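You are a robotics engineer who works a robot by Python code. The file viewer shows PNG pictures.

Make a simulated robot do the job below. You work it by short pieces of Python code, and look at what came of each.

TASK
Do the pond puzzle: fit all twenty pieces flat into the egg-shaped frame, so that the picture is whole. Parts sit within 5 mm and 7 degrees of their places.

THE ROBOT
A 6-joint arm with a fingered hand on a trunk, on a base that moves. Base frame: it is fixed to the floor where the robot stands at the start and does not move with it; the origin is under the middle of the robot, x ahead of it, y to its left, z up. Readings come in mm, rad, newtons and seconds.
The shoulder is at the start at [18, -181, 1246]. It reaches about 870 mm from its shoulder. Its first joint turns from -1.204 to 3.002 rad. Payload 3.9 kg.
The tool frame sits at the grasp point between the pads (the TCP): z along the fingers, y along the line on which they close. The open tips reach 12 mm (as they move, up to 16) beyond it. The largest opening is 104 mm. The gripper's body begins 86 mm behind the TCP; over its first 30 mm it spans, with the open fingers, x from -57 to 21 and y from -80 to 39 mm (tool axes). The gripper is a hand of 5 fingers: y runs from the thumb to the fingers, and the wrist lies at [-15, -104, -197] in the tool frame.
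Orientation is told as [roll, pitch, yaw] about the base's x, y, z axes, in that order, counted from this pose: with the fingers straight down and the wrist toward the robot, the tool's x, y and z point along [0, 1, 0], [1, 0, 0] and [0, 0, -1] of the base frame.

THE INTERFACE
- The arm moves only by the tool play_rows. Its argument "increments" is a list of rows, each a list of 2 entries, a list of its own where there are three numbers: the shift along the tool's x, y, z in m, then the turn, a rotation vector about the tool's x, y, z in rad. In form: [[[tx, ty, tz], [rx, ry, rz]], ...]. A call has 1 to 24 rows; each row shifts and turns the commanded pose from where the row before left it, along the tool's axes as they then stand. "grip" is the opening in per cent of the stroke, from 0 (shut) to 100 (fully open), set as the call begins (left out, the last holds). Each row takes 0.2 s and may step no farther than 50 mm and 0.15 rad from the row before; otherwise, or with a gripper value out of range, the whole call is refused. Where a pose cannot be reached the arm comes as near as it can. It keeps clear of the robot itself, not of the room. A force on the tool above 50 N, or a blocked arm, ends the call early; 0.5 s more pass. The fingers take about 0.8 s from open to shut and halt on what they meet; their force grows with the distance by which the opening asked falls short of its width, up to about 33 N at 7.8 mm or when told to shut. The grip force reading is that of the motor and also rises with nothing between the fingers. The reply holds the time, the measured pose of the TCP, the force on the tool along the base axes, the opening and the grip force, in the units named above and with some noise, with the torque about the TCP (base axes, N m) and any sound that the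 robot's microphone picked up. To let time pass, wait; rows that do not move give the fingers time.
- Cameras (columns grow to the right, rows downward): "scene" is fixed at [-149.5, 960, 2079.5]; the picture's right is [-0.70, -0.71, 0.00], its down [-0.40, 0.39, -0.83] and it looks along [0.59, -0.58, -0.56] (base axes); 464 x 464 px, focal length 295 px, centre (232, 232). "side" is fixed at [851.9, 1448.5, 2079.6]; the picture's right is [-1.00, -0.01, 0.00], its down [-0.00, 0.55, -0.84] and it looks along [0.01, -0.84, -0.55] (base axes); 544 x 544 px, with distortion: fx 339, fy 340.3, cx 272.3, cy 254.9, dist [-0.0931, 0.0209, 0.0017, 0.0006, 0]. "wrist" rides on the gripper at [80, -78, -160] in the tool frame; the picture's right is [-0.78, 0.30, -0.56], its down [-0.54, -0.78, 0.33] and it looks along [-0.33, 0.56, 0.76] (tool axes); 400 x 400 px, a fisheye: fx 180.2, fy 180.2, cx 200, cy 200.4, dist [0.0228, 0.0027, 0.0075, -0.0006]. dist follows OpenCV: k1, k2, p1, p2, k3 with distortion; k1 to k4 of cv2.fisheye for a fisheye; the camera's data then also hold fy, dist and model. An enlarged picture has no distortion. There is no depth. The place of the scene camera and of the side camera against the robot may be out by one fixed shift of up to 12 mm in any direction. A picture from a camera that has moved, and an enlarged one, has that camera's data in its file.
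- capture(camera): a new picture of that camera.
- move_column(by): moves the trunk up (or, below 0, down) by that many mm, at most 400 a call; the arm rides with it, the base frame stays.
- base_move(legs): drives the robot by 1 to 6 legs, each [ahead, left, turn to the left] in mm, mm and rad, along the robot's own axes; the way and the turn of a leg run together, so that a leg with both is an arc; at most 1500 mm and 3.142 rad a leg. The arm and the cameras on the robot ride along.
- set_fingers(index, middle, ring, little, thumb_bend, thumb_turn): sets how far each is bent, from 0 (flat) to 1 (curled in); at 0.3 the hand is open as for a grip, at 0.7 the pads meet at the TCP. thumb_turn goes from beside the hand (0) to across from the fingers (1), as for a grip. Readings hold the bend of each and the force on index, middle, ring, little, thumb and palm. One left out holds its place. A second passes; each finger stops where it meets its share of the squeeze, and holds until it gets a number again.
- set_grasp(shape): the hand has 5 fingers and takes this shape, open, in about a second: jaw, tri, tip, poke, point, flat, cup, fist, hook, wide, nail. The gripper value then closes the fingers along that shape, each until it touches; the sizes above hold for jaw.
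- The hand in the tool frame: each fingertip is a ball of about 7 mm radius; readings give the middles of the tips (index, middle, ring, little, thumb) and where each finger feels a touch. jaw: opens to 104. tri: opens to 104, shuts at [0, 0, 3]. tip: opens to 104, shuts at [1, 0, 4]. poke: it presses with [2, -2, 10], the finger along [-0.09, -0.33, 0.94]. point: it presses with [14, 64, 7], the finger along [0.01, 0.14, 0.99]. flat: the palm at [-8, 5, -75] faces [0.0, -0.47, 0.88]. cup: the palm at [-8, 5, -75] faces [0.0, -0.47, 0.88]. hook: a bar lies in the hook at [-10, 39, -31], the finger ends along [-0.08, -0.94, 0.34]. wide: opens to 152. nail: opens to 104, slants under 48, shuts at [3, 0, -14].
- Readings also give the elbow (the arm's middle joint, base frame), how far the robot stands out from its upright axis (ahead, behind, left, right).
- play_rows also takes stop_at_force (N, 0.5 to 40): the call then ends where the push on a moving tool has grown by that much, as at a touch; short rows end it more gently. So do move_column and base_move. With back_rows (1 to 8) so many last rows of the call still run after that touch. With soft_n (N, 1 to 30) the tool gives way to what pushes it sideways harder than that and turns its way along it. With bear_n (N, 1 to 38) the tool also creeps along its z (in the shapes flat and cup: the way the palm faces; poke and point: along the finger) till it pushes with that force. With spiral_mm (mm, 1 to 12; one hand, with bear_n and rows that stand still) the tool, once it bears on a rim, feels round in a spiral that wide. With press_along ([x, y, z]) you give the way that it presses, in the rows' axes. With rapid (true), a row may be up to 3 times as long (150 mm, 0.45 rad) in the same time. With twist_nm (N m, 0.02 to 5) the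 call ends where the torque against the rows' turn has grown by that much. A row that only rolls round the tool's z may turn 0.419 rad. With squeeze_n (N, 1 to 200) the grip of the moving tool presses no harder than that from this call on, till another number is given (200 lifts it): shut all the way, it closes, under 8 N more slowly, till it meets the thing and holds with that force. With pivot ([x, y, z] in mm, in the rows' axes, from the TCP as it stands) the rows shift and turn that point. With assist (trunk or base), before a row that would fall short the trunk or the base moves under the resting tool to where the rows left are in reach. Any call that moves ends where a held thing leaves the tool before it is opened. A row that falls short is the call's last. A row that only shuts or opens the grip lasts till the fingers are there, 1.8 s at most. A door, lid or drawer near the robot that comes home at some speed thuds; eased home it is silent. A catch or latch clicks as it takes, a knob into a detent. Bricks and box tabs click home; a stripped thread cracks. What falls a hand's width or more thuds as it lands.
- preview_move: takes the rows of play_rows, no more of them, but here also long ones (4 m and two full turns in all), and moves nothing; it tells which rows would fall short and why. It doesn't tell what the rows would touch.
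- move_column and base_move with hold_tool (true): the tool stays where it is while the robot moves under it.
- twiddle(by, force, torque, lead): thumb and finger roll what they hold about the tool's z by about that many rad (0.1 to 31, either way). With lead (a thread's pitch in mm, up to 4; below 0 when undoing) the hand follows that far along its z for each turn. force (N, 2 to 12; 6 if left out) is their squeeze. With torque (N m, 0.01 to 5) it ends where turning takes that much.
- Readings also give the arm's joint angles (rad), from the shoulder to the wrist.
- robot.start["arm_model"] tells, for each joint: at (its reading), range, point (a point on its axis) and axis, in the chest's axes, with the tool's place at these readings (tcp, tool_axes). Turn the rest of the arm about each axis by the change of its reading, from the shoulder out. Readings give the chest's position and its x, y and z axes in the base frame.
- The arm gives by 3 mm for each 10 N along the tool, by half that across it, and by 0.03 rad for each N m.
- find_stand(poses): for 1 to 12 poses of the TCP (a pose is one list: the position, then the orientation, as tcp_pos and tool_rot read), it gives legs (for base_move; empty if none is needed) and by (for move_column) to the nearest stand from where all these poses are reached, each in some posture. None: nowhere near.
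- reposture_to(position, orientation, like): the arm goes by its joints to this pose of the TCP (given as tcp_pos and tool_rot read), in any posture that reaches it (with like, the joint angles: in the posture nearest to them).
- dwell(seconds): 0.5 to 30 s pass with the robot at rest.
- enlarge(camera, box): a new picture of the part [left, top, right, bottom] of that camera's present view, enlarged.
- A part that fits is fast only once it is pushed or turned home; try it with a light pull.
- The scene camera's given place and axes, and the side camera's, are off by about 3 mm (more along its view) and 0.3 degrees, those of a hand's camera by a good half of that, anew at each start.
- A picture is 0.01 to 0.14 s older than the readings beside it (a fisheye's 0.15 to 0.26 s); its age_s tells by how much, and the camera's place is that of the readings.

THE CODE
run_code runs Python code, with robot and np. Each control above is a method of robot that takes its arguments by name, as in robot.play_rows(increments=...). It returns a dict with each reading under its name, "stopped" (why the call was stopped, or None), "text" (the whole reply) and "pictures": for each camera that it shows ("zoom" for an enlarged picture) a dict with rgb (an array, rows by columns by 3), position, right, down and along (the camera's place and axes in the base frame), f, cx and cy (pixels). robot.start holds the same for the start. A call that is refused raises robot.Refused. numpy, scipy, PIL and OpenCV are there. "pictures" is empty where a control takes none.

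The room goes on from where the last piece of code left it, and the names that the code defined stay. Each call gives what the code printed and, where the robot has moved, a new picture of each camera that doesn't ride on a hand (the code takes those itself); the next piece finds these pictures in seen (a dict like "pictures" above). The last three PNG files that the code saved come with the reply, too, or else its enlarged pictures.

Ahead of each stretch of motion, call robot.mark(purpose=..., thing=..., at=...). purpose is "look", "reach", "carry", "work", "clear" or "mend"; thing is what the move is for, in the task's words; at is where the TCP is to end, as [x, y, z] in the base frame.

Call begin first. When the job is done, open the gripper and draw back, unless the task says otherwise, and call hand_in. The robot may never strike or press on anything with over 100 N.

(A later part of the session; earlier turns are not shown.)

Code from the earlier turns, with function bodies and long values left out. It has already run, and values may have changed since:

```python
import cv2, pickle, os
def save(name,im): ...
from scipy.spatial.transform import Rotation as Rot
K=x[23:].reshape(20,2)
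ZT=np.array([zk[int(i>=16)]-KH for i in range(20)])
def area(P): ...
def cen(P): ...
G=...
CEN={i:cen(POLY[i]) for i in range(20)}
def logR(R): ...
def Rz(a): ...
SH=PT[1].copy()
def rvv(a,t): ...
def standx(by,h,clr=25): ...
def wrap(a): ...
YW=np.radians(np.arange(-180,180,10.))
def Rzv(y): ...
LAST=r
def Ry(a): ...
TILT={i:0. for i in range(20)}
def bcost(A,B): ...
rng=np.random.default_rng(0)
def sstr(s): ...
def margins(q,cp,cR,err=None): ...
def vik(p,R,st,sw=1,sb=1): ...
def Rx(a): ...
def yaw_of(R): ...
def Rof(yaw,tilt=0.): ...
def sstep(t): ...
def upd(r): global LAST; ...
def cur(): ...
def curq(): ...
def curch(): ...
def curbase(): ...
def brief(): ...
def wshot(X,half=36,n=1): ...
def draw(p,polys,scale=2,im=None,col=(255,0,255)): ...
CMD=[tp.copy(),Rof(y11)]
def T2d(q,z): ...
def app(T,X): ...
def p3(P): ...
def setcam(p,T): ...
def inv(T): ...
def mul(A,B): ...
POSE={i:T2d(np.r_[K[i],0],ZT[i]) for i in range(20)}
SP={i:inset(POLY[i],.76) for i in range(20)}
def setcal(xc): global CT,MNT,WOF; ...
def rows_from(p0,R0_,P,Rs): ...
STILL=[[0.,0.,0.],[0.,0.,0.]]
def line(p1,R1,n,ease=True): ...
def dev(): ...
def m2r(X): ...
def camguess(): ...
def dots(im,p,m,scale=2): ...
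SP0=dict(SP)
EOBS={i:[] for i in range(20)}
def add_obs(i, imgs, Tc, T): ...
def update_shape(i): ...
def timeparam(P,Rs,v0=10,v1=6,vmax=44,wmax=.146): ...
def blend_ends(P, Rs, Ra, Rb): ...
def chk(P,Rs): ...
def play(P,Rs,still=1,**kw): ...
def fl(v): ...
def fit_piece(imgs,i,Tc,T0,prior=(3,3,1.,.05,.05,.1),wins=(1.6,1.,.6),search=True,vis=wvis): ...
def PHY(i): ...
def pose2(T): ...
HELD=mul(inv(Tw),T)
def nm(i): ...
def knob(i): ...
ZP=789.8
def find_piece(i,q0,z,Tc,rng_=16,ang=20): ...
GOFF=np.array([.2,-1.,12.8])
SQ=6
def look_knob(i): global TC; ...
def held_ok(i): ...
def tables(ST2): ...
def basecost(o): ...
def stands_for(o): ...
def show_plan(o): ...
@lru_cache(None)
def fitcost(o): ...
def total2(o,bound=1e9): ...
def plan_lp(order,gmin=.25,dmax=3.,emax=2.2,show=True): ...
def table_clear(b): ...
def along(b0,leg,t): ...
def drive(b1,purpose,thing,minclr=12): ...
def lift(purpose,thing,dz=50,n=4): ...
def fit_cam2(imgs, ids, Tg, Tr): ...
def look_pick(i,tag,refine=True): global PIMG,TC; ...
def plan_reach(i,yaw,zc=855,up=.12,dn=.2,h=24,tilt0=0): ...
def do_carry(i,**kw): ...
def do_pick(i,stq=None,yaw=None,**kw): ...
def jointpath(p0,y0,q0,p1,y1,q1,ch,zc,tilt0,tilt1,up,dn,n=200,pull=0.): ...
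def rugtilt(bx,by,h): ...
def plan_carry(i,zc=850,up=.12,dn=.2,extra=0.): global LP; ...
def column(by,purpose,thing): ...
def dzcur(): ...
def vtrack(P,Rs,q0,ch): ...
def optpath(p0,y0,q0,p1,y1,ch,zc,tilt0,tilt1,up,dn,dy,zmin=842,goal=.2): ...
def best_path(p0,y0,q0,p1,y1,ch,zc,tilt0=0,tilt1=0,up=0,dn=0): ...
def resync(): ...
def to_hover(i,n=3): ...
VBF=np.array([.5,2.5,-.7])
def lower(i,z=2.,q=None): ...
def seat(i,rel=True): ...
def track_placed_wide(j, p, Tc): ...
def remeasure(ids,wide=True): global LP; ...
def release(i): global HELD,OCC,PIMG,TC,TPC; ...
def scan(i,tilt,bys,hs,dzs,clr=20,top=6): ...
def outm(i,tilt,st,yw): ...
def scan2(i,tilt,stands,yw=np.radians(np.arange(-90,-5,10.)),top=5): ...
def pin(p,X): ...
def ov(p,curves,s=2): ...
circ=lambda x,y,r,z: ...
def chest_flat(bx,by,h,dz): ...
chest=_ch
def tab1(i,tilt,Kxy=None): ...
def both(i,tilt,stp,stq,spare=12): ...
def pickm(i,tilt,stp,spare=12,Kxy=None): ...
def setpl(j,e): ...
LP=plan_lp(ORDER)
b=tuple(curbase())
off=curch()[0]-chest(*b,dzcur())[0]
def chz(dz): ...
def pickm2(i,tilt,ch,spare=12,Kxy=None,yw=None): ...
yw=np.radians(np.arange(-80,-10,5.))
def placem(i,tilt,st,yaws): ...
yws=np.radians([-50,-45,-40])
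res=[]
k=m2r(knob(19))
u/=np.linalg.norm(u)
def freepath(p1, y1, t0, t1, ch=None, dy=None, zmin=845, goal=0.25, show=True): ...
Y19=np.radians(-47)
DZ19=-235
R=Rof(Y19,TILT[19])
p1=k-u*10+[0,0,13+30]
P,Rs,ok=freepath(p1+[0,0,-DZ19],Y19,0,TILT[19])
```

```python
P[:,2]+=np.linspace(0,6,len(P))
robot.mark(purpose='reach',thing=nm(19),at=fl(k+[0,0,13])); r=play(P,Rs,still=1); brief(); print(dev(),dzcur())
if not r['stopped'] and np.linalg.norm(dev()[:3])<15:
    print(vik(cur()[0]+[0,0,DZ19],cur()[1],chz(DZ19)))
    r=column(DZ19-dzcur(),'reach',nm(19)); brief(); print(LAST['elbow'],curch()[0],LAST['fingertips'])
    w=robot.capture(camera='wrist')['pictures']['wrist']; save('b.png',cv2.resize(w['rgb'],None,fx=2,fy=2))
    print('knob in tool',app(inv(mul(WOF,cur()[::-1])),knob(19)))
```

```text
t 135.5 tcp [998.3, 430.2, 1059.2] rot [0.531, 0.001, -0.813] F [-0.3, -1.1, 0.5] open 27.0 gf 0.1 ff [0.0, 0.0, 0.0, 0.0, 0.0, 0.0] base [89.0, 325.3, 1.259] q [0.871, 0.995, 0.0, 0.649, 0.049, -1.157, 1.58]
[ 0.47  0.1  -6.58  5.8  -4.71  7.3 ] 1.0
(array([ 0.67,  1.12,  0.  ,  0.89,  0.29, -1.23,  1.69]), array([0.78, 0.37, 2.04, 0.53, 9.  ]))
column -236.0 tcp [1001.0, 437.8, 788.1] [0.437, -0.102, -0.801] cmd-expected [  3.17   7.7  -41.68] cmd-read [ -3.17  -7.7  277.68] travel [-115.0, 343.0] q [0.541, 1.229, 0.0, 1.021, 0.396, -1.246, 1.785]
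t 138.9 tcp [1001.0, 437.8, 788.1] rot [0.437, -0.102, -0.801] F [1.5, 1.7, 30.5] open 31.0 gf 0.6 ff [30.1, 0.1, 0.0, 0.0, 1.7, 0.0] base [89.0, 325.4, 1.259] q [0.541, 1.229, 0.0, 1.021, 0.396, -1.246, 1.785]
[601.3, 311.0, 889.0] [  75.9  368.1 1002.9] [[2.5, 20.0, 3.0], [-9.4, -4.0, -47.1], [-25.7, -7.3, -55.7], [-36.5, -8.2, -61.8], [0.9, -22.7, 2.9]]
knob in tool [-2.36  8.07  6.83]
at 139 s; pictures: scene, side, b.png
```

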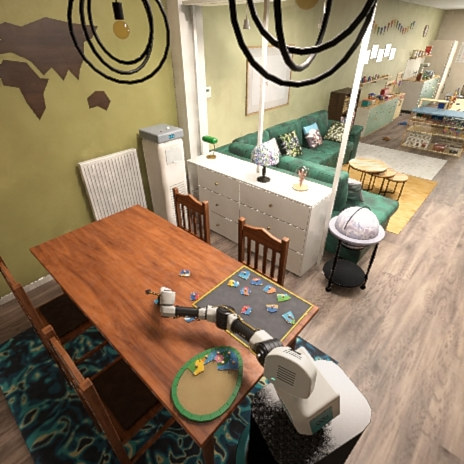

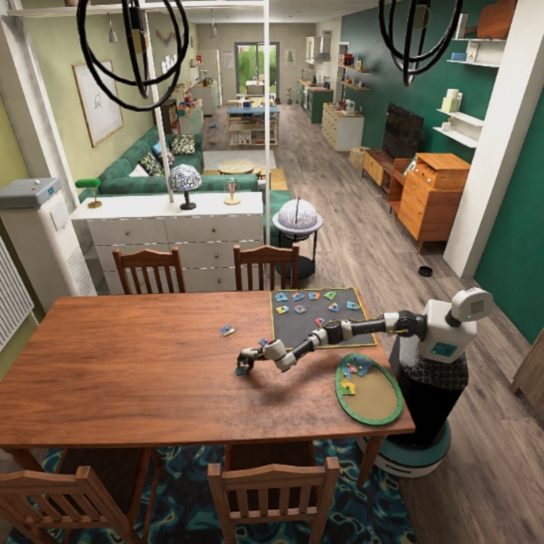

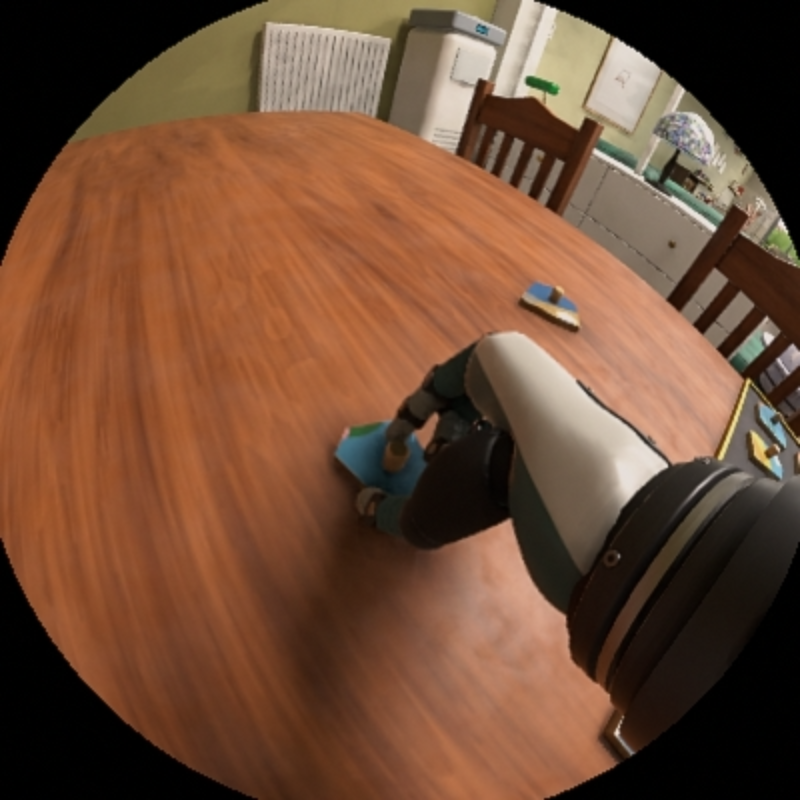

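```python
print(r['text']); print(chz(-235), chest(*curbase(),dzcur()))
ch=curch(); R=Rof(Y19,TILT[19])
print('now',margins(curq(),*ch))
for d in ([0,0,0],[0,0,15],[0,0,30],[0,0,45]):
    print(d,vik(k+[0,0,13]+d,R,ch))
for d in (10,25,40):
    print(d,robot.preview_move(increments=rows_from(CMD[0],CMD[1],[CMD[0]+[0,0,d]],[CMD[1]]))['text'])
```

```text
time: 138.9
tcp_pos: [1001.0, 437.8, 788.1]
tool_rot: [0.437, -0.102, -0.801]
contact_force: [1.5, 1.7, 30.5]
moment: [-0.43, -0.46, 0.02]
opening: 31.0
grip_force: 0.6
shape: tip
bend: [0.61, 0.93, 0.95, 0.96, 0.59, 1.0]
finger forces: [30.1, 0.1, 0.0, 0.0, 1.7, 0.0]
fingertips: [[2.5, 20.0, 3.0], [-9.4, -4.0, -47.1], [-25.7, -7.3, -55.7], [-36.5, -8.2, -61.8], [0.9, -22.7, 2.9]]
touch: [[-3.3, 20.0, 10.2], -, -, -, [-3.3, -18.9, 5.8]]
joint angles: [0.541, 1.229, 0.0, 1.021, 0.396, -1.246, 1.785]
elbow: [601.3, 311.0, 889.0]
trunk travel left (down, up): [-115.0, 343.0]
robot x, y, heading: [89.0, 325.4, 1.259]
stands out: [429.0, 298.0, 289.0, 874.0]
chest position: [75.9, 368.1, 1002.9]
chest axes: [[0.301, 0.9096, -0.2862], [-0.9512, 0.3076, -0.0228], [0.0673, 0.2791, 0.9579]]
stops so far: 1
(array([  75.9,  368.1, 1002.9]), array([[ 0.31, -0.95,  0.02],
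       [ 0.94,  0.31,  0.12],
       [-0.12, -0.02,  0.99]])) (array([  70.12,  320.73, 1015.05]), array([[ 0.31, -0.95,  0.02],
       [ 0.94,  0.31,  0.12],
       [-0.12, -0.02,  0.99]]))
now [0.76 0.27 2.16 0.45]
[0, 0, 0] (array([ 0.45,  1.3 ,  0.  ,  1.  ,  0.58, -1.14,  1.86]), array([0.87, 0.18, 2.25, 0.64, 9.  ]))
[0, 0, 15] (array([ 0.46,  1.33,  0.  ,  1.01,  0.6 , -1.16,  1.86]), array([0.85, 0.15, 2.29, 0.72, 9.  ]))
[0, 0, 30] (array([ 0.48,  1.35,  0.  ,  1.02,  0.61, -1.19,  1.84]), array([0.82, 0.13, 2.32, 0.79, 9.  ]))
[0, 0, 45] (array([ 0.53,  1.35,  0.  ,  1.01,  0.6 , -1.22,  1.81]), array([0.79, 0.12, 2.34, 0.82, 9.  ]))
10 every row is in reach
fingertips at the last pose, as now bent (base frame): [[1018.0, 426.0, 774.0], [978.0, 426.0, 815.0], [963.0, 416.0, 817.0], [953.0, 408.0, 818.0], [988.0, 457.0, 771.0]]
25 would fall short: row 1 (row 1: the arm can't take that pose from this posture; short by 14.0 mm and 0.0 rad; another posture of the arm reaches the last pose; with assist the robot looks for a place from which the rows are in reach)
fingertips at the last pose, as now bent (base frame): [[1019.0, 427.0, 789.0], [979.0, 426.0, 830.0], [964.0, 416.0, 832.0], [954.0, 408.0, 833.0], [989.0, 457.0, 786.0]]
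40 would fall short: row 1 (row 1: the arm can't take that pose from this posture; short by 31.0 mm and 0.0 rad; another posture of the arm reaches the last pose; with assist the robot looks for a place from which the rows are in reach)
fingertips at the last pose, as now bent (base frame): [[1020.0, 427.0, 804.0], [980.0, 426.0, 845.0], [965.0, 416.0, 847.0], [955.0, 408.0, 848.0], [989.0, 457.0, 801.0]]
at 139 s; pictures: scene, side
```

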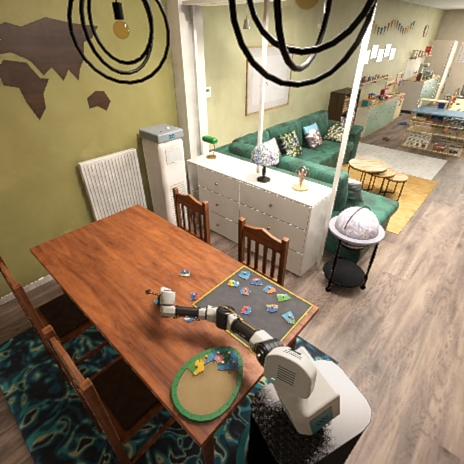

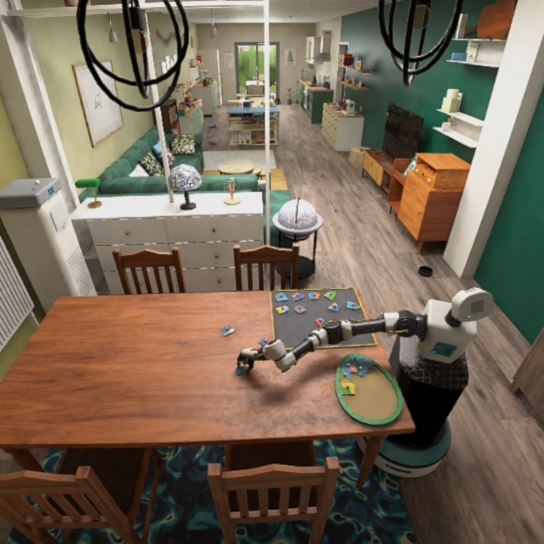

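```python
CHOBS=[(-235.,curbase().copy(),curch())]
r=column(45,'mend',nm(19)); brief(); print(r['text']); CHOBS.append((dzcur(),curbase().copy(),curch()))
w=robot.capture(camera='wrist')['pictures']['wrist']
Tg=camguess(); p=wshot(POSE[19][1],60,2); p=setcam(p,Tg); save('b.png',draw(p,[app(POSE[19],p3(SP[19]))],2))
print('knob in tool',app(inv(mul(WOF,cur()[::-1])),knob(19)), 'margins',margins(curq(),*curch()))
```

```text
column 45 tcp [1001.9, 439.8, 808.0] [0.401, -0.073, -0.806] cmd-expected [  0.9   2.  -25.1] cmd-read [ -0.9  -2.  -19.9] travel [-160.0, 298.0] q [0.749, 1.063, 0.0, 0.824, 0.18, -1.229, 1.641]
t 140.1 tcp [1001.9, 439.8, 808.0] rot [0.401, -0.073, -0.806] F [-0.6, 0.4, 0.1] open 27.1 gf 0.0 ff [0.1, 0.0, 0.0, 0.0, 0.0, 0.0] base [89.0, 325.3, 1.259] q [0.749, 1.063, 0.0, 0.824, 0.18, -1.229, 1.641]
time: 140.1
tcp_pos: [1001.9, 439.8, 808.0]
tool_rot: [0.401, -0.073, -0.806]
contact_force: [-0.6, 0.4, 0.1]
moment: [-0.01, -0.01, -0.01]
opening: 27.1
grip_force: 0.0
shape: tip
bend: [0.59, 0.95, 0.95, 0.97, 0.6, 1.0]
finger forces: [0.1, 0.0, 0.0, 0.0, 0.0, 0.0]
fingertips: [[-0.3, 21.3, 4.6], [-9.4, -3.9, -50.2], [-24.8, -8.6, -56.7], [-36.2, -8.1, -63.5], [0.0, -21.9, 2.9]]
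joint angles: [0.749, 1.063, 0.0, 0.824, 0.18, -1.229, 1.641]
elbow: [588.4, 351.0, 918.0]
trunk travel left (down, up): [-160.0, 298.0]
robot x, y, heading: [89.0, 325.3, 1.259]
stands out: [447.0, 298.0, 288.0, 874.0]
chest position: [74.8, 350.8, 1051.8]
chest axes: [[0.304, 0.9272, -0.2188], [-0.9513, 0.3078, -0.0174], [0.0512, 0.2135, 0.9756]]
stops so far: 1
knob in tool [-11.62   7.64  24.24] margins [0.78 0.41 1.99 0.7 ]
at 140 s; pictures: scene, side, b.png
```

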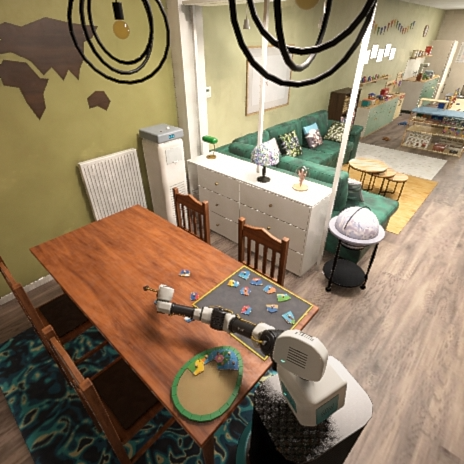

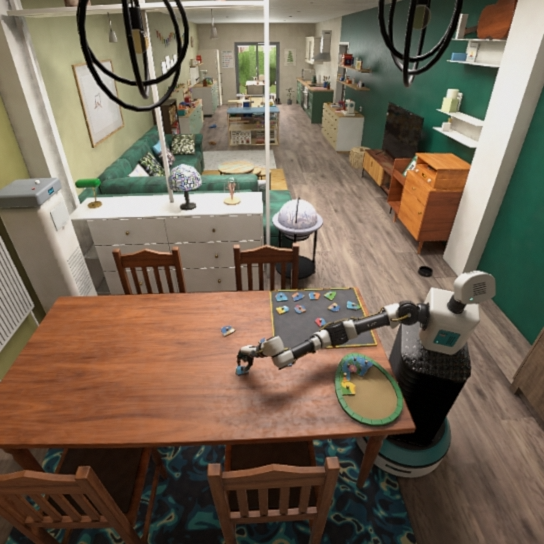

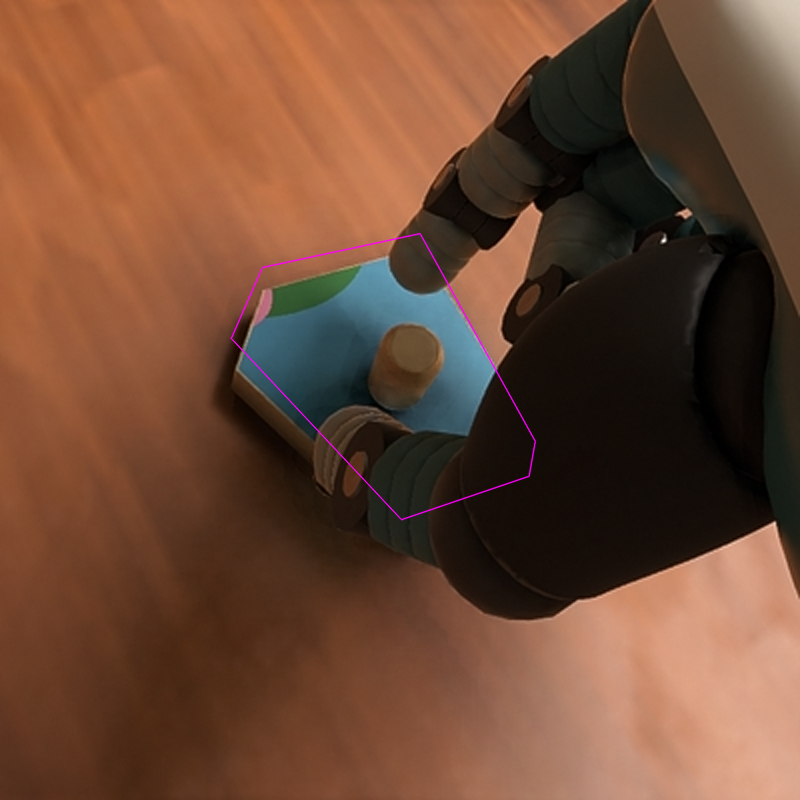

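```python
Rt=Rot.from_euler('xyz',[0.437,-0.102,-0.801]).as_matrix()@np.array([[0,1,0],[1,0,0],[0,0,-1.]]).T
print(Rt, cur()[1])
print('touch',np.array([1001.0,437.8,788.1])+Rt@[-3.3,20,10.2],np.array([1001.0,437.8,788.1])+Rt@[-3.3,-18.9,5.8],'tips',np.array([1001.0,437.8,788.1])+Rt@[2.5,20,3],np.array([1001.0,437.8,788.1])+Rt@[.9,-22.7,2.9], 'model top',m2r(knob(19)))
yw=np.radians(np.arange(-60,-10,5.))
for tl in (18,22,26,30):
    mm,m,q=pickm2(19,np.radians(tl),curch(),spare=6,yw=yw); print(tl,[(int(round(np.degrees(y))),round(float(v),2)) for y,v in zip(yw,mm) if v>.1])
```

```text
[[ 0.62  0.69  0.37]
 [ 0.66 -0.71  0.23]
 [ 0.42  0.1  -0.9 ]] [[ 0.64  0.69  0.33]
 [ 0.66 -0.72  0.22]
 [ 0.39  0.07 -0.92]]
touch [1016.55  423.66  779.55] [988.   450.44 779.56] tips [1017.5   425.85  788.49] [986.91 455.27 783.55] model top [1007.64  432.03  781.78]
18 [(-30, 0.22), (-25, 0.21), (-20, 0.19)]
22 [(-45, 0.28), (-40, 0.29), (-35, 0.28), (-30, 0.25), (-25, 0.22), (-20, 0.19), (-15, 0.17)]
26 [(-55, 0.32), (-50, 0.34), (-45, 0.32), (-40, 0.28), (-35, 0.24), (-30, 0.19), (-25, 0.15), (-20, 0.13), (-15, 0.13)]
30 [(-60, 0.38), (-55, 0.38), (-50, 0.34), (-45, 0.28), (-40, 0.21), (-35, 0.13)]
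at 140 s; pictures: none, as the robot has not moved
```

```python
ZT[19]=779.2; TILT[19]=np.radians(25)
q0=pose2(POSE[19]); TC=camguess(); OCC=[]
T=find_piece(19,q0,ZT[19],TC,rng_=10,ang=10); print(pose2(T)-q0, T[1])
p=wshot(T[1],38,2)
T2,d,m,r=fit_piece([p],19,TC,T,prior=(5,5,5.,.002,.002,.1),search=False); print('free z',d,np.median(np.abs(r)),set(m['k']))
# knob top as an independent check of the height
p=setcam(p,TC); th=np.linspace(0,2*np.pi,30)
kn=[app(T,np.c_[CEN[19][0]+6*np.cos(th),CEN[19][1]+6*np.sin(th),z+0*th]) for z in (0,17.5)]
save('b.png',draw(p,kn+[app(T,p3(SP[19])),app(T,p3(SP[19]))-[0,0,10]],2))
```

```text
found [513.83 -54.13 123.34] 71 0.118
[-4.   -0.32  0.08] [1004.8   431.46  779.2 ]
free z [-0.78  1.02  2.09  0.   -0.   -0.02] 0.05724073664838769 {np.int64(2), np.int64(3), np.int64(4), np.int64(5)}
at 140 s; pictures: a.png, b.png
```

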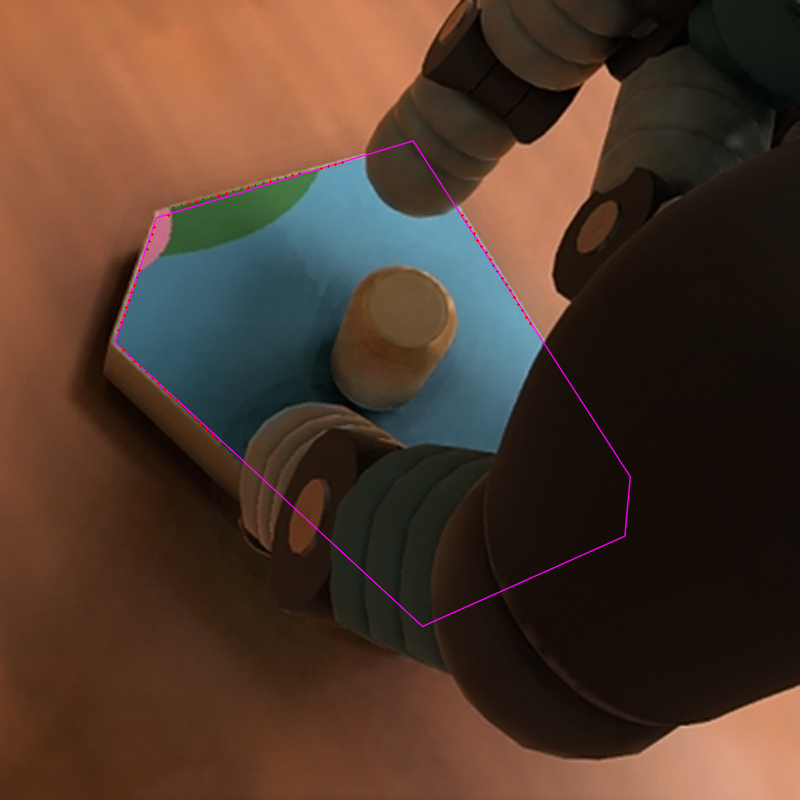

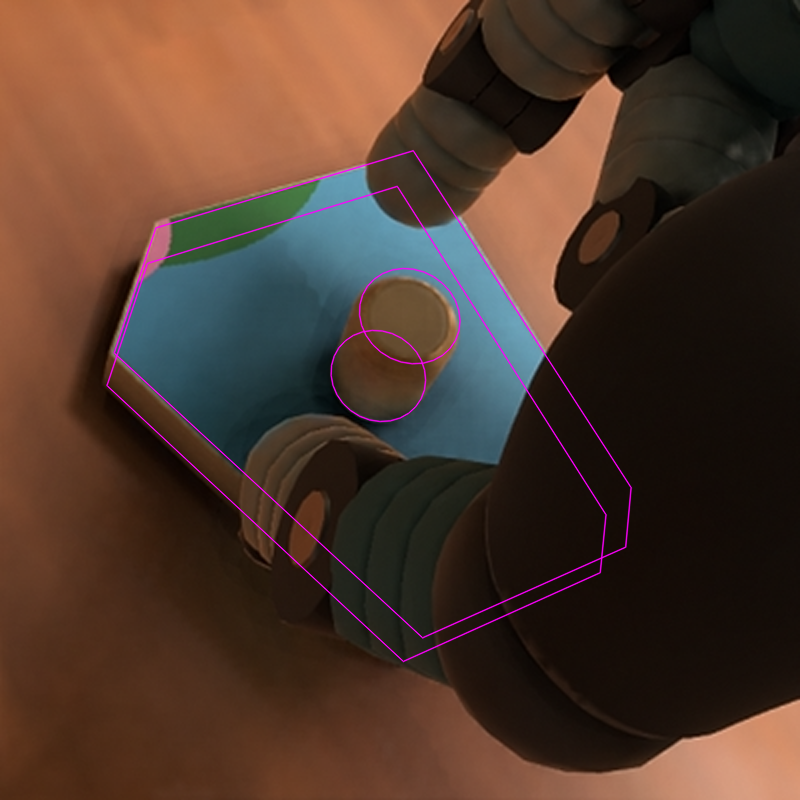

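```python
ZT[19]=781.1
p=wshot(T2[1],38,2); T,d,m,r=fit_piece([p],19,TC,T2d(pose2(T2),ZT[19]),prior=(3,3,.01,.0001,.0001,.1),search=False); print(pose2(T)-q0,np.median(np.abs(r)))
POSE[19]=T; K[19]=knob(19)[:2]
for _ in range(2): EOBS[19]=[]; POSE[19]=add_obs(19,[p],TC,POSE[19]); update_shape(19)
CEN[19]=cen(SP[19]); print('shape change',np.abs(SP[19]-SP0[19]).max().round(2),np.sqrt(area(SP[19])/area(SP0[19])),knob(19),app(inv(mul(TC,inv(CT))),knob(19)))
Rg=Rof(yaw_of(CMD[1]@Ry(-TILT[19])),TILT[19]); print(np.degrees(yaw_of(CMD[1]@Ry(-TILT[19]))),logR(CMD[1].T@Rg))
tg=m2r(knob(19))+[0,0,9.3]-Rg@np.r_[GOFF[:2],3.5]; print(tg-CMD[0],vik(tg,Rg,curch())); print(chk(*line(tg,Rg,4)))
```

```text
[-4.72  0.6   0.06] 0.053846801848696946
shape change 0.56 0.9989282498609149 [1003.91  433.14  781.1 ] [-14.34   3.9   22.57]
-46.25432912266206 [0.07 0.04 0.03]
[  0.35  -9.11 -13.63] (array([ 0.71,  1.09,  0.  ,  0.78,  0.3 , -1.16,  1.65]), array([0.75, 0.35, 2.01, 0.73, 9.  ]))
every row is in reach
fingertips at the last pose, as now bent (base frame): [[1017.0, 416.0, 793.0], [978.0, 413.0, 838.0], [963.0, 404.0, 837.0], [953.0, 395.0, 840.0], [987.0, 447.0, 794.0]]
at 140 s; pictures: scene, side, 1042_zoom.png, 1043_zoom.png
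```

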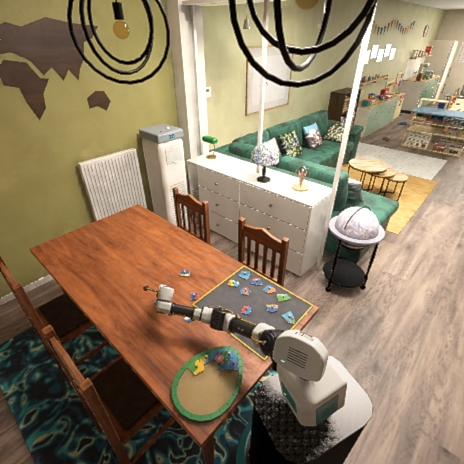

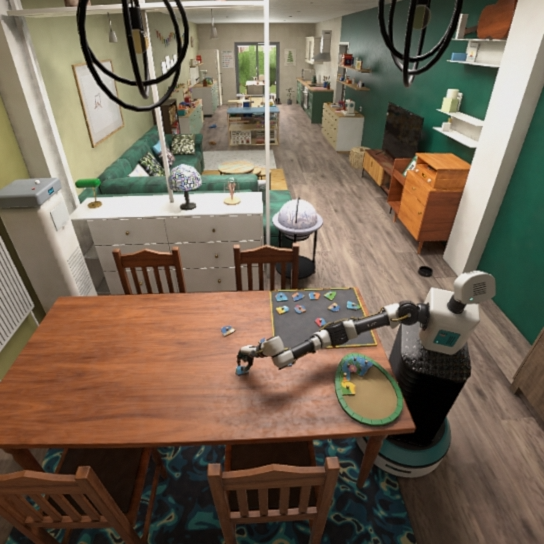

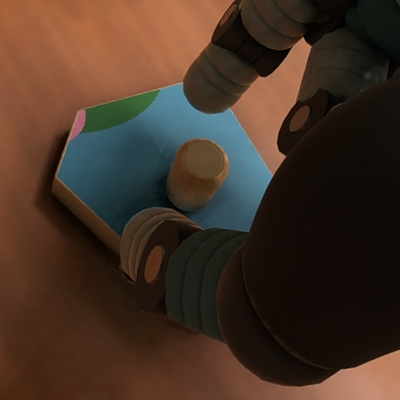

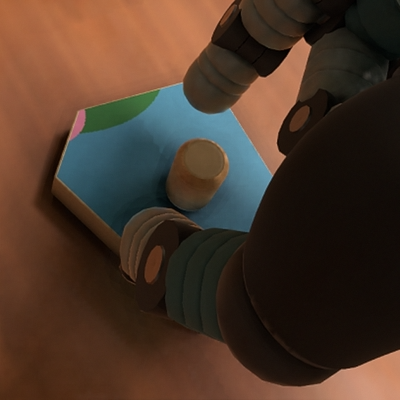

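```python
def grasp(i,n=4,purpose='reach'):
    global HELD,TC
    for attempt in range(3):
        Tw=mul(TC,inv(CT)); Rg=Rof(yaw_of(CMD[1]@Ry(-TILT[i])),TILT[i]); dR=CMD[1].T@Rg
        want=knob(i)+[0,0,GOFF[2]-3.5]-(Tw[0]@dR)@np.r_[GOFF[:2],3.5]
        robot.mark(purpose=purpose,thing=nm(i),at=fl(CMD[0]+want-Tw[1]))
        r=play(*line(CMD[0]+want-Tw[1],Rg,n if attempt==0 else 1),still=1,stop_at_force=4)
        if r['stopped']: brief(); return False
        k,p,ob=look_knob(i); Tw=mul(TC,inv(CT)); ft=np.array(LAST['fingertips'])
        kk=(Tw[0]@Ry(-TILT[i])).T@(knob(i)+[0,0,GOFF[2]-3.5]-app(Tw,np.r_[GOFF[:2],3.5]))
        print('   before closing: knob off the pinch (across, along, down)',kk,'tips',ft[0],ft[4])
        if abs(kk[0])<1.1 and abs(kk[1])<3 and abs(kk[2])<2.: break
    upd(robot.play_rows(increments=[STILL],grip=0,squeeze_n=SQ)); brief(); print('tips',LAST['fingertips'][0],LAST['fingertips'][4],'touch',LAST.get('touch'))
    p=wshot(POSE[i][1],38,2); T,d,m,r=fit_piece([p],i,TC,POSE[i],prior=(3,3,1.,.05,.05,.1),search='rot'); HELD=mul(inv(Tw),T)
    print('   in hand: moved',d[:3],np.degrees(d[3:]),len(r),np.median(np.abs(r)).round(3),'knob at pinch height',app(HELD,np.r_[CEN[i],GOFF[2]-3.5]))
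    p=setcam(p,TC); save('b.png',dots(draw(p,[app(T,p3(SP[i]))],2),p,m))
    return LAST['opening']>3 and len(r)>40
ok=grasp(19,n=3); print(ok)
```

```text
   before closing: knob off the pinch (across, along, down) [-1.42  1.07  0.75] tips [-0.3 21.3  4.6] [  0.  -21.9   2.9]
   before closing: knob off the pinch (across, along, down) [-0.6  -0.02  0.51] tips [-0.3 21.3  4.6] [  0.  -21.9   2.9]
t 144.3 tcp [1001.9, 428.2, 795.8] rot [0.437, -0.003, -0.812] F [0.1, -0.4, -0.5] open 10.6 gf 6.5 ff [5.3, 0.0, 0.1, 0.0, 5.2, 0.0] base [89.0, 325.3, 1.259] q [0.621, 1.122, 0.0, 0.867, 0.351, -1.189, 1.707]
tips [1.1, 10.6, 4.4] [0.3, -11.9, 3.1] touch [[2.4, 5.1, 3.9], None, None, None, [1.5, -7.0, 2.8]]
   in hand: moved [0.84 0.11 0.41] [-0.77  0.87  2.03] 108 0.013 knob at pinch height [ 0.41 -0.52  3.71]
True
at 144 s; pictures: scene, side, b.png
```

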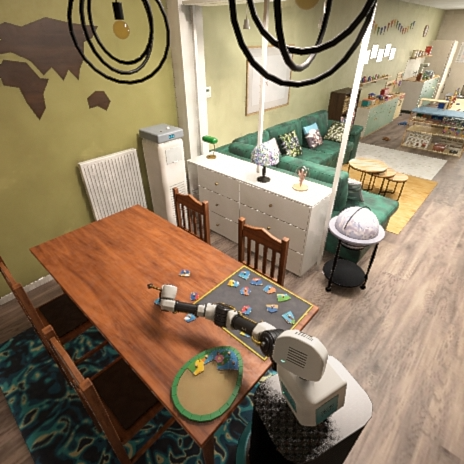

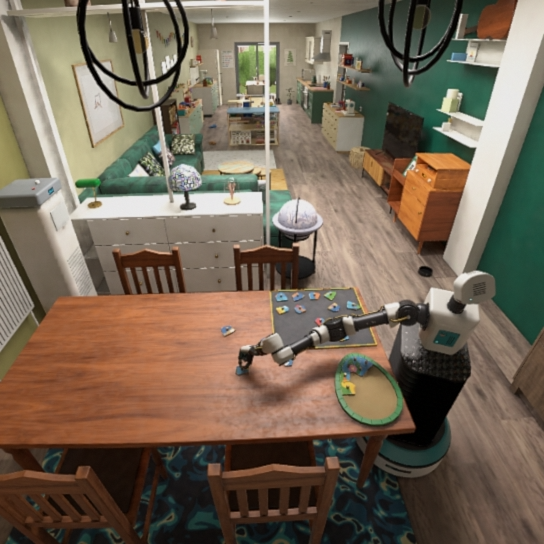

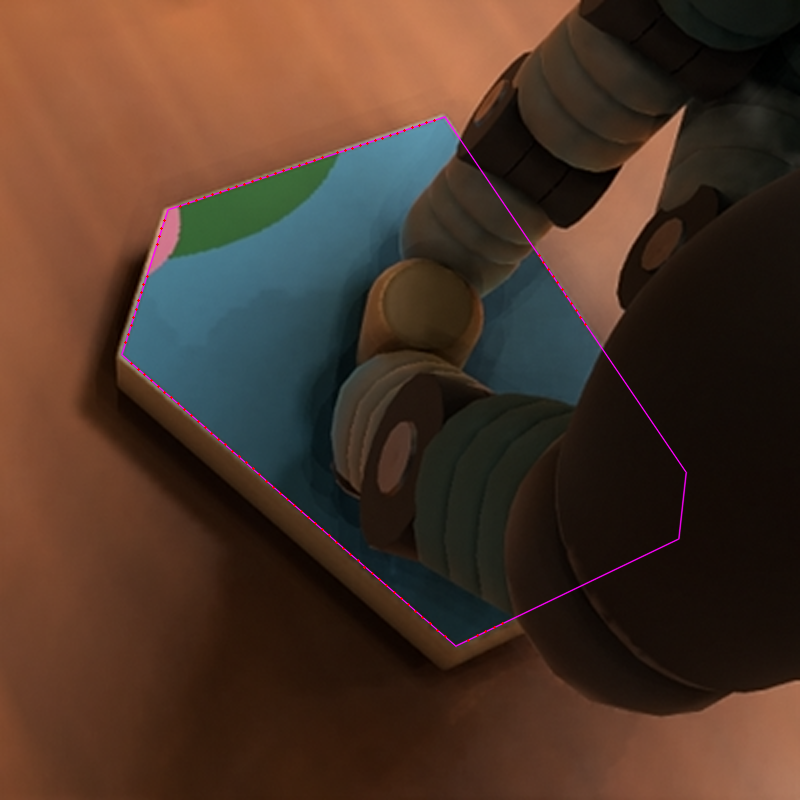

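```python
CHOBS.append((dzcur(),curbase().copy(),curch()))
CHOBS.append((0.,np.array([89.,325.3,1.259]),(np.array([53.2,297.0,1248.0]),np.array([[0.3082,0.9511,-0.0185],[-0.9512,0.3078,-0.0194],[-0.0127,0.0236,0.9996]]).T)))
for dz,b,(cp,cR) in CHOBS:
    T,on=rugtilt(*b); loc=(T@Rz(b[2])).T@(cp-[b[0],b[1],3.4]); Rl=(T@Rz(b[2])).T@cR
    print(dz,loc,np.round(logR(Rl),4))
```

```text
-235.0 [ 51.59   2.52 999.16] [ 0.    0.31 -0.  ]
-190.0 [  35.62   -2.84 1048.2 ] [ 0.01  0.24 -0.  ]
-190.0 [  36.76   -4.07 1049.05] [ 0.01  0.23 -0.  ]
0.0 [ -19.27   -3.32 1245.28] [ 0.    0.03 -0.  ]
at 144 s; pictures: none, as the robot has not moved
```

```python
def chest(bx,by,h,dz):
    T,on=rugtilt(bx,by,h); p=.002+2.63e-6*(107-dz)**2
    return T@Rz(h)@np.array([-28.+268*np.sin(p),-4.,1246.5+dz-268*(1-np.cos(p))])+[bx,by,2.5*(on>0)],T@Rz(h)@Ry(p)@Rx(.003)
for dz,b,(cp,cR) in CHOBS: c=chest(*b,dz); print(dz,c[0]-cp,logR(cR.T@c[1]).round(3))
Y19=yaw_of(CMD[1]@Ry(-TILT[19]))
Rp_,pp_=mul(T2d(LP[19]['drop'],ZP),inv(HELD)); print(np.degrees([Y19,yaw_of(Rp_@Ry(-TILT[19]))]),pp_)
def placem2(i,st):
    R,p=mul(T2d(LP[i]['drop'],ZP),inv(HELD)); q,m=vik(np.array([p,p+[0,0,50]]),np.array([R,R]),st); return m.min(0),q[0]
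res=[]
for by in (300,330,360,400,440):
    for h in np.radians([72,80,88,96,104]):
        for clr in (36,70,110):
            for dz in (-120,-60,0,60,100):
                s=(standx(by,h,clr),by,h,dz); m,q=placem2(19,s); res.append((m.min(),s,m,q))
res.sort(key=lambda r:-r[0])
b=np.r_[curbase(),dzcur()]
res=[r for r in res if r[0]>.22]; res.sort(key=lambda r:bcost(b[None],np.array(r[1])[None])[0,0]-3*min(r[0],.35))
for r in res[:12]: print(round(r[0],2),sstr(np.array(r[1])),r[2],r[3],np.round(table_clear(r[1][:3])))
```

```text
-235.0 [ 6.85 -0.03 -1.13] [0. 0. 0.]
-190.0 [ 0.62 -1.77  0.1 ] [-0. -0. -0.]
-190.0 [-0.88 -2.47 -0.8 ] [-0. -0. -0.]
0.0 [ 0.58 -0.34  0.19] [-0. -0.  0.]
[ -46.25 -171.5 ] [489.81 488.02 802.25]
0.38 (  65  360  96   60) [0.39 0.38 1.71 2.94 9.  ] [-0.45  1.03  0.    1.5   1.68 -1.62 -1.67] [70. 98.]
0.24 (  63  360  88    0) [0.24 0.27 1.81 2.47 9.  ] [-0.32  1.1   0.    1.66  1.71 -1.76 -1.56] [ 70. 100.]
0.24 (  97  360  88    0) [0.29 0.24 1.79 2.45 9.  ] [-0.35  1.08  0.    1.78  1.71 -1.72 -1.46] [36. 74.]
0.34 (  99  360  96   60) [0.43 0.34 1.7  2.93 9.  ] [-0.49  1.02  0.    1.62  1.67 -1.58 -1.57] [36. 73.]
0.31 ( 101  330  96   60) [0.31 0.51 1.54 2.66 9.  ] [-0.35  0.94  0.    1.55  1.59 -1.69 -1.56] [36. 93.]
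0.35 (  85  300 104   60) [0.42 0.35 1.78 3.06 9.  ] [-0.48  1.07  0.    1.46  1.79 -1.54 -1.63] [ 36. 126.]
0.33 (  99  360  96  100) [0.33 0.64 1.37 2.83 9.  ] [-0.36  0.85  0.    1.47  1.49 -1.68 -1.65] [36. 73.]
0.4 (  51  300 104   60) [0.4  0.41 1.76 3.02 9.  ] [-0.43  1.06  0.    1.32  1.77 -1.6  -1.73] [ 70. 149.]
0.46 (  83  330 104  100) [0.46 0.54 1.57 3.14 9.  ] [-0.47  0.95  0.    1.37  1.67 -1.55 -1.71] [ 36. 105.]
0.27 (  95  400  88   60) [0.27 0.47 1.5  2.61 9.  ] [-0.39  0.91  0.    1.65  1.51 -1.74 -1.59] [36. 50.]
0.27 (  67  330  96   60) [0.27 0.54 1.56 2.68 9.  ] [-0.3   0.95  0.    1.43  1.59 -1.73 -1.66] [ 70. 117.]
0.43 (  97  400  96  100) [0.43 0.48 1.53 3.1  9.  ] [-0.53  0.92  0.    1.55  1.57 -1.56 -1.67] [36. 49.]
at 144 s; pictures: none, as the robot has not moved
```

```python
for dz in (-190,-120,-60,0,30,60):
    c=chz(dz); p=CMD[0]+[0,0,dz-dzcur()]; print(dz,vik(p,CMD[1],c),[float(vik(p+u*s,CMD[1],c)[1].min().round(2)) for s in (5,10,15)])
print(robot.preview_move(increments=rows_from(CMD[0],CMD[1],[CMD[0]+[0,0,20]-u*20],[CMD[1]]))['text'])
for dz in (0,30,60):
  for s in [(65,360,np.radians(96),dz),(65,360,np.radians(92),dz),(80,340,np.radians(94),dz),(70,380,np.radians(90),dz)]: print(sstr(np.array(s)),placem2(19,s))
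```

```text
-190 (array([ 0.66,  1.1 ,  0.  ,  0.82,  0.33, -1.16,  1.68]), array([0.78, 0.35, 2.01, 0.74, 9.  ])) [0.34, 0.31, 0.26]
-120 (array([ 0.88,  0.98,  0.  ,  0.53,  0.09, -1.06,  1.56]), array([0.49, 0.27, 1.95, 1.61, 9.  ])) [0.15, -1.03, -1.02]
-60 (array([ 1.15,  0.91,  0.  ,  0.16, -0.16, -0.87,  1.52]), array([ 0.12, -0.02,  2.08,  2.69, -1.05])) [-1.09, -1.09, -1.12]
0 (array([ 0.86,  0.91,  0.  ,  0.48,  0.03, -1.04,  1.52]), array([ 0.45,  0.28,  1.83,  2.87, -1.08])) [-1.1, -1.12, -1.14]
30 (array([ 0.89,  0.89,  0.  ,  0.44, -0.  , -1.02,  1.51]), array([ 0.4 ,  0.25,  1.84,  3.22, -1.1 ])) [-1.13, -1.13, -1.15]
60 (array([ 1.26,  0.86,  0.  , -0.08, -0.3 , -0.75,  1.52]), array([-0.11, -0.2 ,  2.15,  4.25, -1.1 ])) [-1.12, -1.14, -1.16]
would fall short: row 1 (row 1: the arm can't take that pose from this posture; short by 18.0 mm and 0.0 rad; the last pose is in reach with the trunk moved by 50.0 mm; with assist the robot looks for a place from which the rows are in reach)
fingertips at the last pose, as now bent (base frame): [[991.0, 418.0, 813.0], [958.0, 408.0, 860.0], [943.0, 397.0, 861.0], [933.0, 388.0, 861.0], [974.0, 434.0, 813.0]]
(  65  360  96    0) (array([ 0.33,  0.12,  2.43,  3.66, -1.12]), array([-0.82,  1.51,  0.  ,  1.68,  2.17, -1.24, -1.75]))
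(  65  360  92    0) (array([ 0.33,  0.02,  2.11,  3.01, -1.08]), array([-0.53,  1.27,  0.  ,  1.68,  1.88, -1.53, -1.61]))
(  80  340  94    0) (array([ 0.36,  0.04,  2.09,  2.98, -1.07]), array([-0.52,  1.26,  0.  ,  1.7 ,  1.89, -1.52, -1.56]))
(  70  380  90    0) (array([ 0.46,  0.14,  2.13,  3.06, -1.07]), array([-0.56,  1.29,  0.  ,  1.73,  1.88, -1.51, -1.6 ]))
(  65  360  96   30) (array([ 0.18,  0.01,  2.02,  3.16, -1.07]), array([-0.58,  1.21,  0.  ,  1.6 ,  1.86, -1.49, -1.66]))
(  65  360  92   30) (array([0.33, 0.3 , 1.78, 2.73, 9.  ]), array([-0.4 ,  1.07,  0.  ,  1.59,  1.69, -1.68, -1.61]))
(  80  340  94   30) (array([0.34, 0.31, 1.76, 2.71, 9.  ]), array([-0.39,  1.07,  0.  ,  1.6 ,  1.71, -1.67, -1.57]))
(  70  380  90   30) (array([0.34, 0.26, 1.79, 2.75, 9.  ]), array([-0.43,  1.08,  0.  ,  1.64,  1.68, -1.67, -1.6 ]))
(  65  360  96   60) (array([0.39, 0.38, 1.71, 2.94, 9.  ]), array([-0.45,  1.03,  0.  ,  1.5 ,  1.68, -1.62, -1.67]))
(  65  360  92   60) (array([0.24, 0.55, 1.52, 2.62, 9.  ]), array([-0.3 ,  0.93,  0.  ,  1.48,  1.54, -1.77, -1.66]))
(  80  340  94   60) (array([0.26, 0.55, 1.51, 2.61, 9.  ]), array([-0.3 ,  0.93,  0.  ,  1.49,  1.56, -1.75, -1.62]))
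(  70  380  90   60) (array([0.25, 0.52, 1.52, 2.63, 9.  ]), array([-0.33,  0.93,  0.  ,  1.53,  1.53, -1.76, -1.65]))
at 144 s; pictures: scene, side
```

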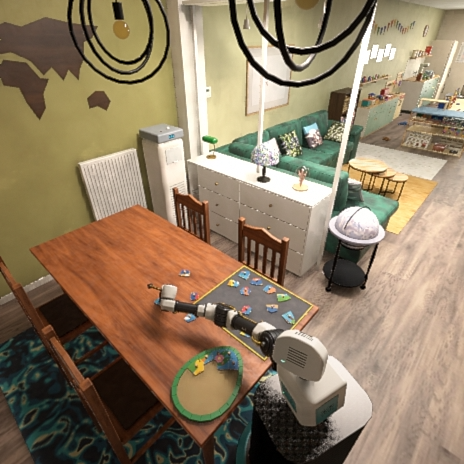

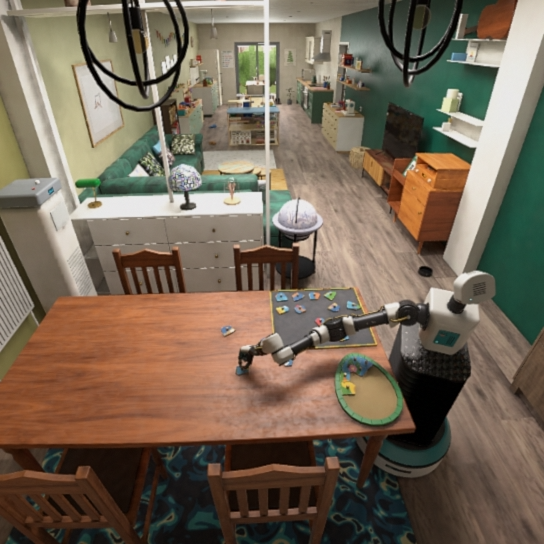

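```python
r=column(68,'carry',nm(19)); brief(); print(held_ok(19))
for back,side,dn in ((30,0,0),(45,0,0),(60,0,-10),(60,30,-10),(90,60,-15)):
    v=np.cross([0,0,1.],u); p=CMD[0]-u*back+v*side+[0,0,dn]
    print(back,side,dn,[float(vik(p+[0,0,dz-dzcur()],CMD[1],chz(dz))[1].min().round(2)) for dz in (-122,-60,0,40,80)],chk(*line(p,CMD[1],3)).split('\n')[0][:90])
```

```text
column 68 tcp [1001.0, 428.0, 860.5] [0.438, -0.003, -0.805] cmd-expected [-0.92 -0.93 -1.12] cmd-read [  0.92   0.93 -66.88] travel [-228.0, 230.0] q [0.796, 1.002, 0.0, 0.641, 0.138, -1.112, 1.602]
t 145.7 tcp [1001.0, 428.0, 860.5] rot [0.438, -0.003, -0.805] F [0.5, -0.3, -0.1] open 10.2 gf 5.9 ff [5.1, 0.0, 0.0, 0.0, 5.1, 0.1] base [89.0, 325.3, 1.259] q [0.796, 1.002, 0.0, 0.641, 0.138, -1.112, 1.602]
True
30 0 0 [0.38, 0.45, 0.44, 0.42, 0.4] every row is in reach
45 0 0 [0.27, 0.43, 0.48, 0.49, 0.49] would fall short: row 3 (row 3: the arm can't take that pose from this posture; short by 1
60 0 -10 [0.05, 0.37, 0.46, 0.49, 0.5] would fall short: row 2, 3 (row 2: the arm can't take that pose from this posture; short b
60 30 -10 [0.36, 0.51, 0.57, 0.59, 0.6] would fall short: row 3 (row 3: the arm can't take that pose from this posture; short by 8
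90 60 -15 [0.34, 0.54, 0.6, 0.61, 0.62] would fall short: row 3 (row 3: the arm can't take that pose from this posture; short by 2
at 146 s; pictures: scene, side
```

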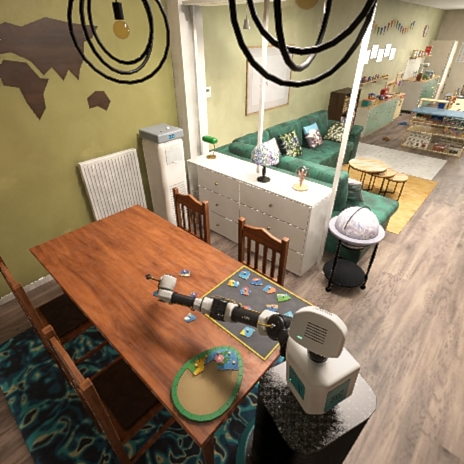

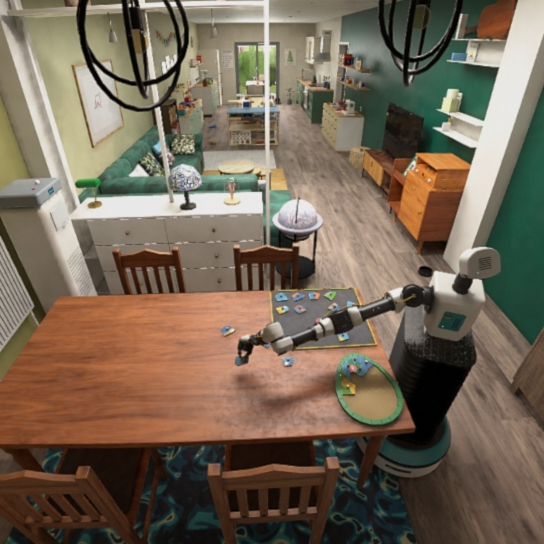

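```python
p=CMD[0]-u*33+np.cross([0,0,1.],u)*10; P,Rs=line(p,CMD[1],2); txt=chk(P,Rs); print(txt[:60])
if txt.startswith('every'):
    robot.mark(purpose='carry',thing=nm(19),at=fl(p)); r=play(P,Rs,still=0)
    r=column(197,'carry',nm(19)); brief(); print(held_ok(19),dzcur())
    for s in [(65,360,96),(70,360,94),(60,370,94),(50,380,92),(75,350,98)]:
        s=(s[0],s[1],np.radians(s[2]),dzcur()); print(sstr(np.array(s)),placem2(19,s),np.round(table_clear(s[:3])))
```

```text
every row is in reach
fingertips at the last pose, as now be
column 197 tcp [967.0, 434.7, 1062.1] [0.44, 0.003, -0.802] cmd-expected [0.31 3.27 4.6 ] cmd-read [  -0.31   -3.27 -201.6 ] travel [-425.0, 33.0] q [0.668, 0.941, 0.0, 0.717, 0.08, -1.183, 1.656]
t 150.1 tcp [967.0, 434.7, 1062.1] rot [0.44, 0.003, -0.802] F [-0.2, -0.5, -0.7] open 10.2 gf 5.6 ff [5.0, 0.0, 0.0, 0.1, 5.1, 0.0] base [89.0, 325.3, 1.259] q [0.668, 0.941, 0.0, 0.717, 0.08, -1.183, 1.656]
True 75.0
(  65  360  96   75) (array([0.34, 0.51, 1.58, 2.89, 9.  ]), array([-0.4 ,  0.96,  0.  ,  1.44,  1.6 , -1.66, -1.7 ])) [70. 99.]
(  70  360  94   75) (array([0.28, 0.57, 1.49, 2.74, 9.  ]), array([-0.34,  0.92,  0.  ,  1.45,  1.54, -1.72, -1.68])) [70. 95.]
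(  60  370  94   75) (array([0.3 , 0.54, 1.54, 2.82, 9.  ]), array([-0.37,  0.94,  0.  ,  1.44,  1.56, -1.7 , -1.71])) [79. 96.]
(  50  380  92   75) (array([0.26, 0.57, 1.5 , 2.75, 9.  ]), array([-0.32,  0.92,  0.  ,  1.41,  1.52, -1.75, -1.75])) [88. 98.]
(  75  350  98   75) (array([0.39, 0.47, 1.63, 2.96, 9.  ]), array([-0.44,  0.98,  0.  ,  1.47,  1.64, -1.62, -1.67])) [56. 98.]
at 150 s; pictures: scene, side
```

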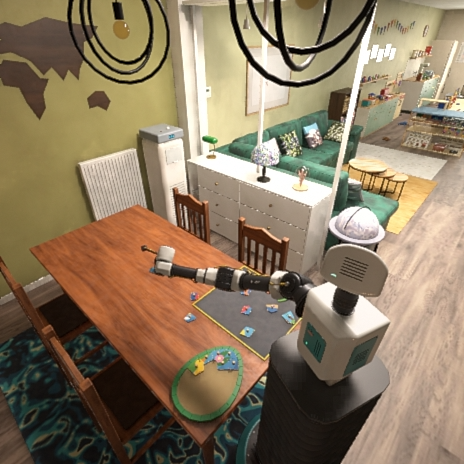

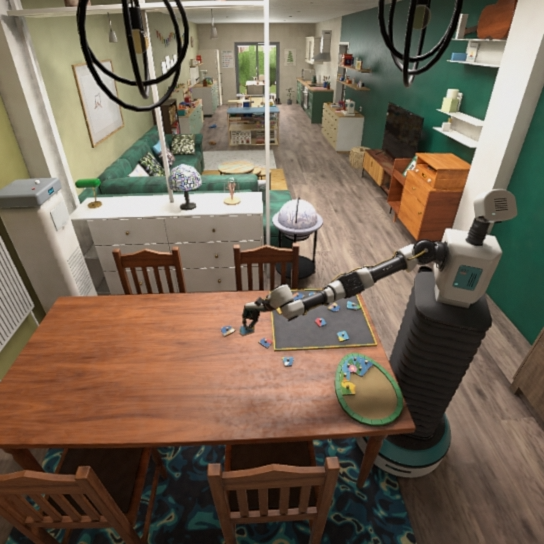

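```python
def rel_target(i,st,up=52):
    R,p=mul(T2d(LP[i]['drop'],ZP+up),inv(HELD)); p=p-VBF
    c1=chest(*st); c0=chest(*curbase(),st[3]); D=mul((c0[1],c0[0]),inv((c1[1],c1[0]))); return mul(D,(R,p))
def freepath2(R1,p1,t1,t0=None,dy=None,**kw):
    # as freepath, ending in the exact rotation R1
    t0=t1 if t0 is None else t0; y1=yaw_of(R1@Ry(-t1)); P,Rs,ok=freepath(p1,y1,t0,t1,dy=dy,**kw)
    w=logR(Rs[-1].T@R1); Rs=Rs@Rot.from_rotvec(w*sstep(np.arange(1,len(P)+1)/len(P))[:,None]).as_matrix(); return P,Rs,ok
ST19=(66,358,np.radians(96),dzcur())
R1,p1=rel_target(19,ST19); print(p1,np.degrees(yaw_of(R1@Ry(-TILT[19]))))
y0=yaw_of(CMD[1]@Ry(-TILT[19])); dy=wrap(yaw_of(R1@Ry(-TILT[19]))-y0); print(np.degrees(dy))
P,Rs,ok=freepath2(R1,p1,TILT[19],dy=dy,goal=.4,zmin=850); print(ok,P.round())
```

```text
[527.71 270.66 854.95] 164.6402104697772
-149.40825914566236
path margin [-1.03 -1.01  1.7   3.44 -1.01] bend [[50.8, -17.4, 81.7, 0.2], [118.9, -3.1, 15.7, 0.1]] rows 22 turn -149 q [ 1.3   0.83  0.   -1.    0.3  -1.21  3.69] would fall short: row 10, 11, 12, 13, 14, 15, 16, 17, 18, 19, 20, 21 (row 10: joint 5 at its end (1 is at the shoulder); short by 17.0 mm and 0.087 rad; another posture of the arm reaches the last pose; with assist the robot looks for a place from which the rows are in reach)
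False [[ 963.  424. 1074.]
 [ 957.  406. 1088.]
 [ 950.  388. 1095.]
 [ 942.  374. 1092.]
 [ 932.  363. 1084.]
 [ 922.  353. 1073.]
 [ 909.  344. 1059.]
 [ 894.  337. 1044.]
 [ 877.  330. 1028.]
 [ 857.  324. 1011.]
 [ 835.  318.  993.]
 [ 811.  312.  975.]
 [ 783.  306.  957.]
 [ 752.  301.  940.]
 [ 718.  295.  922.]
 [ 681.  290.  905.]
 [ 642.  285.  890.]
 [ 607.  280.  878.]
 [ 578.  277.  869.]
 [ 556.  274.  862.]
 [ 539.  272.  858.]
 [ 528.  271.  855.]]
at 150 s; pictures: scene, side
```

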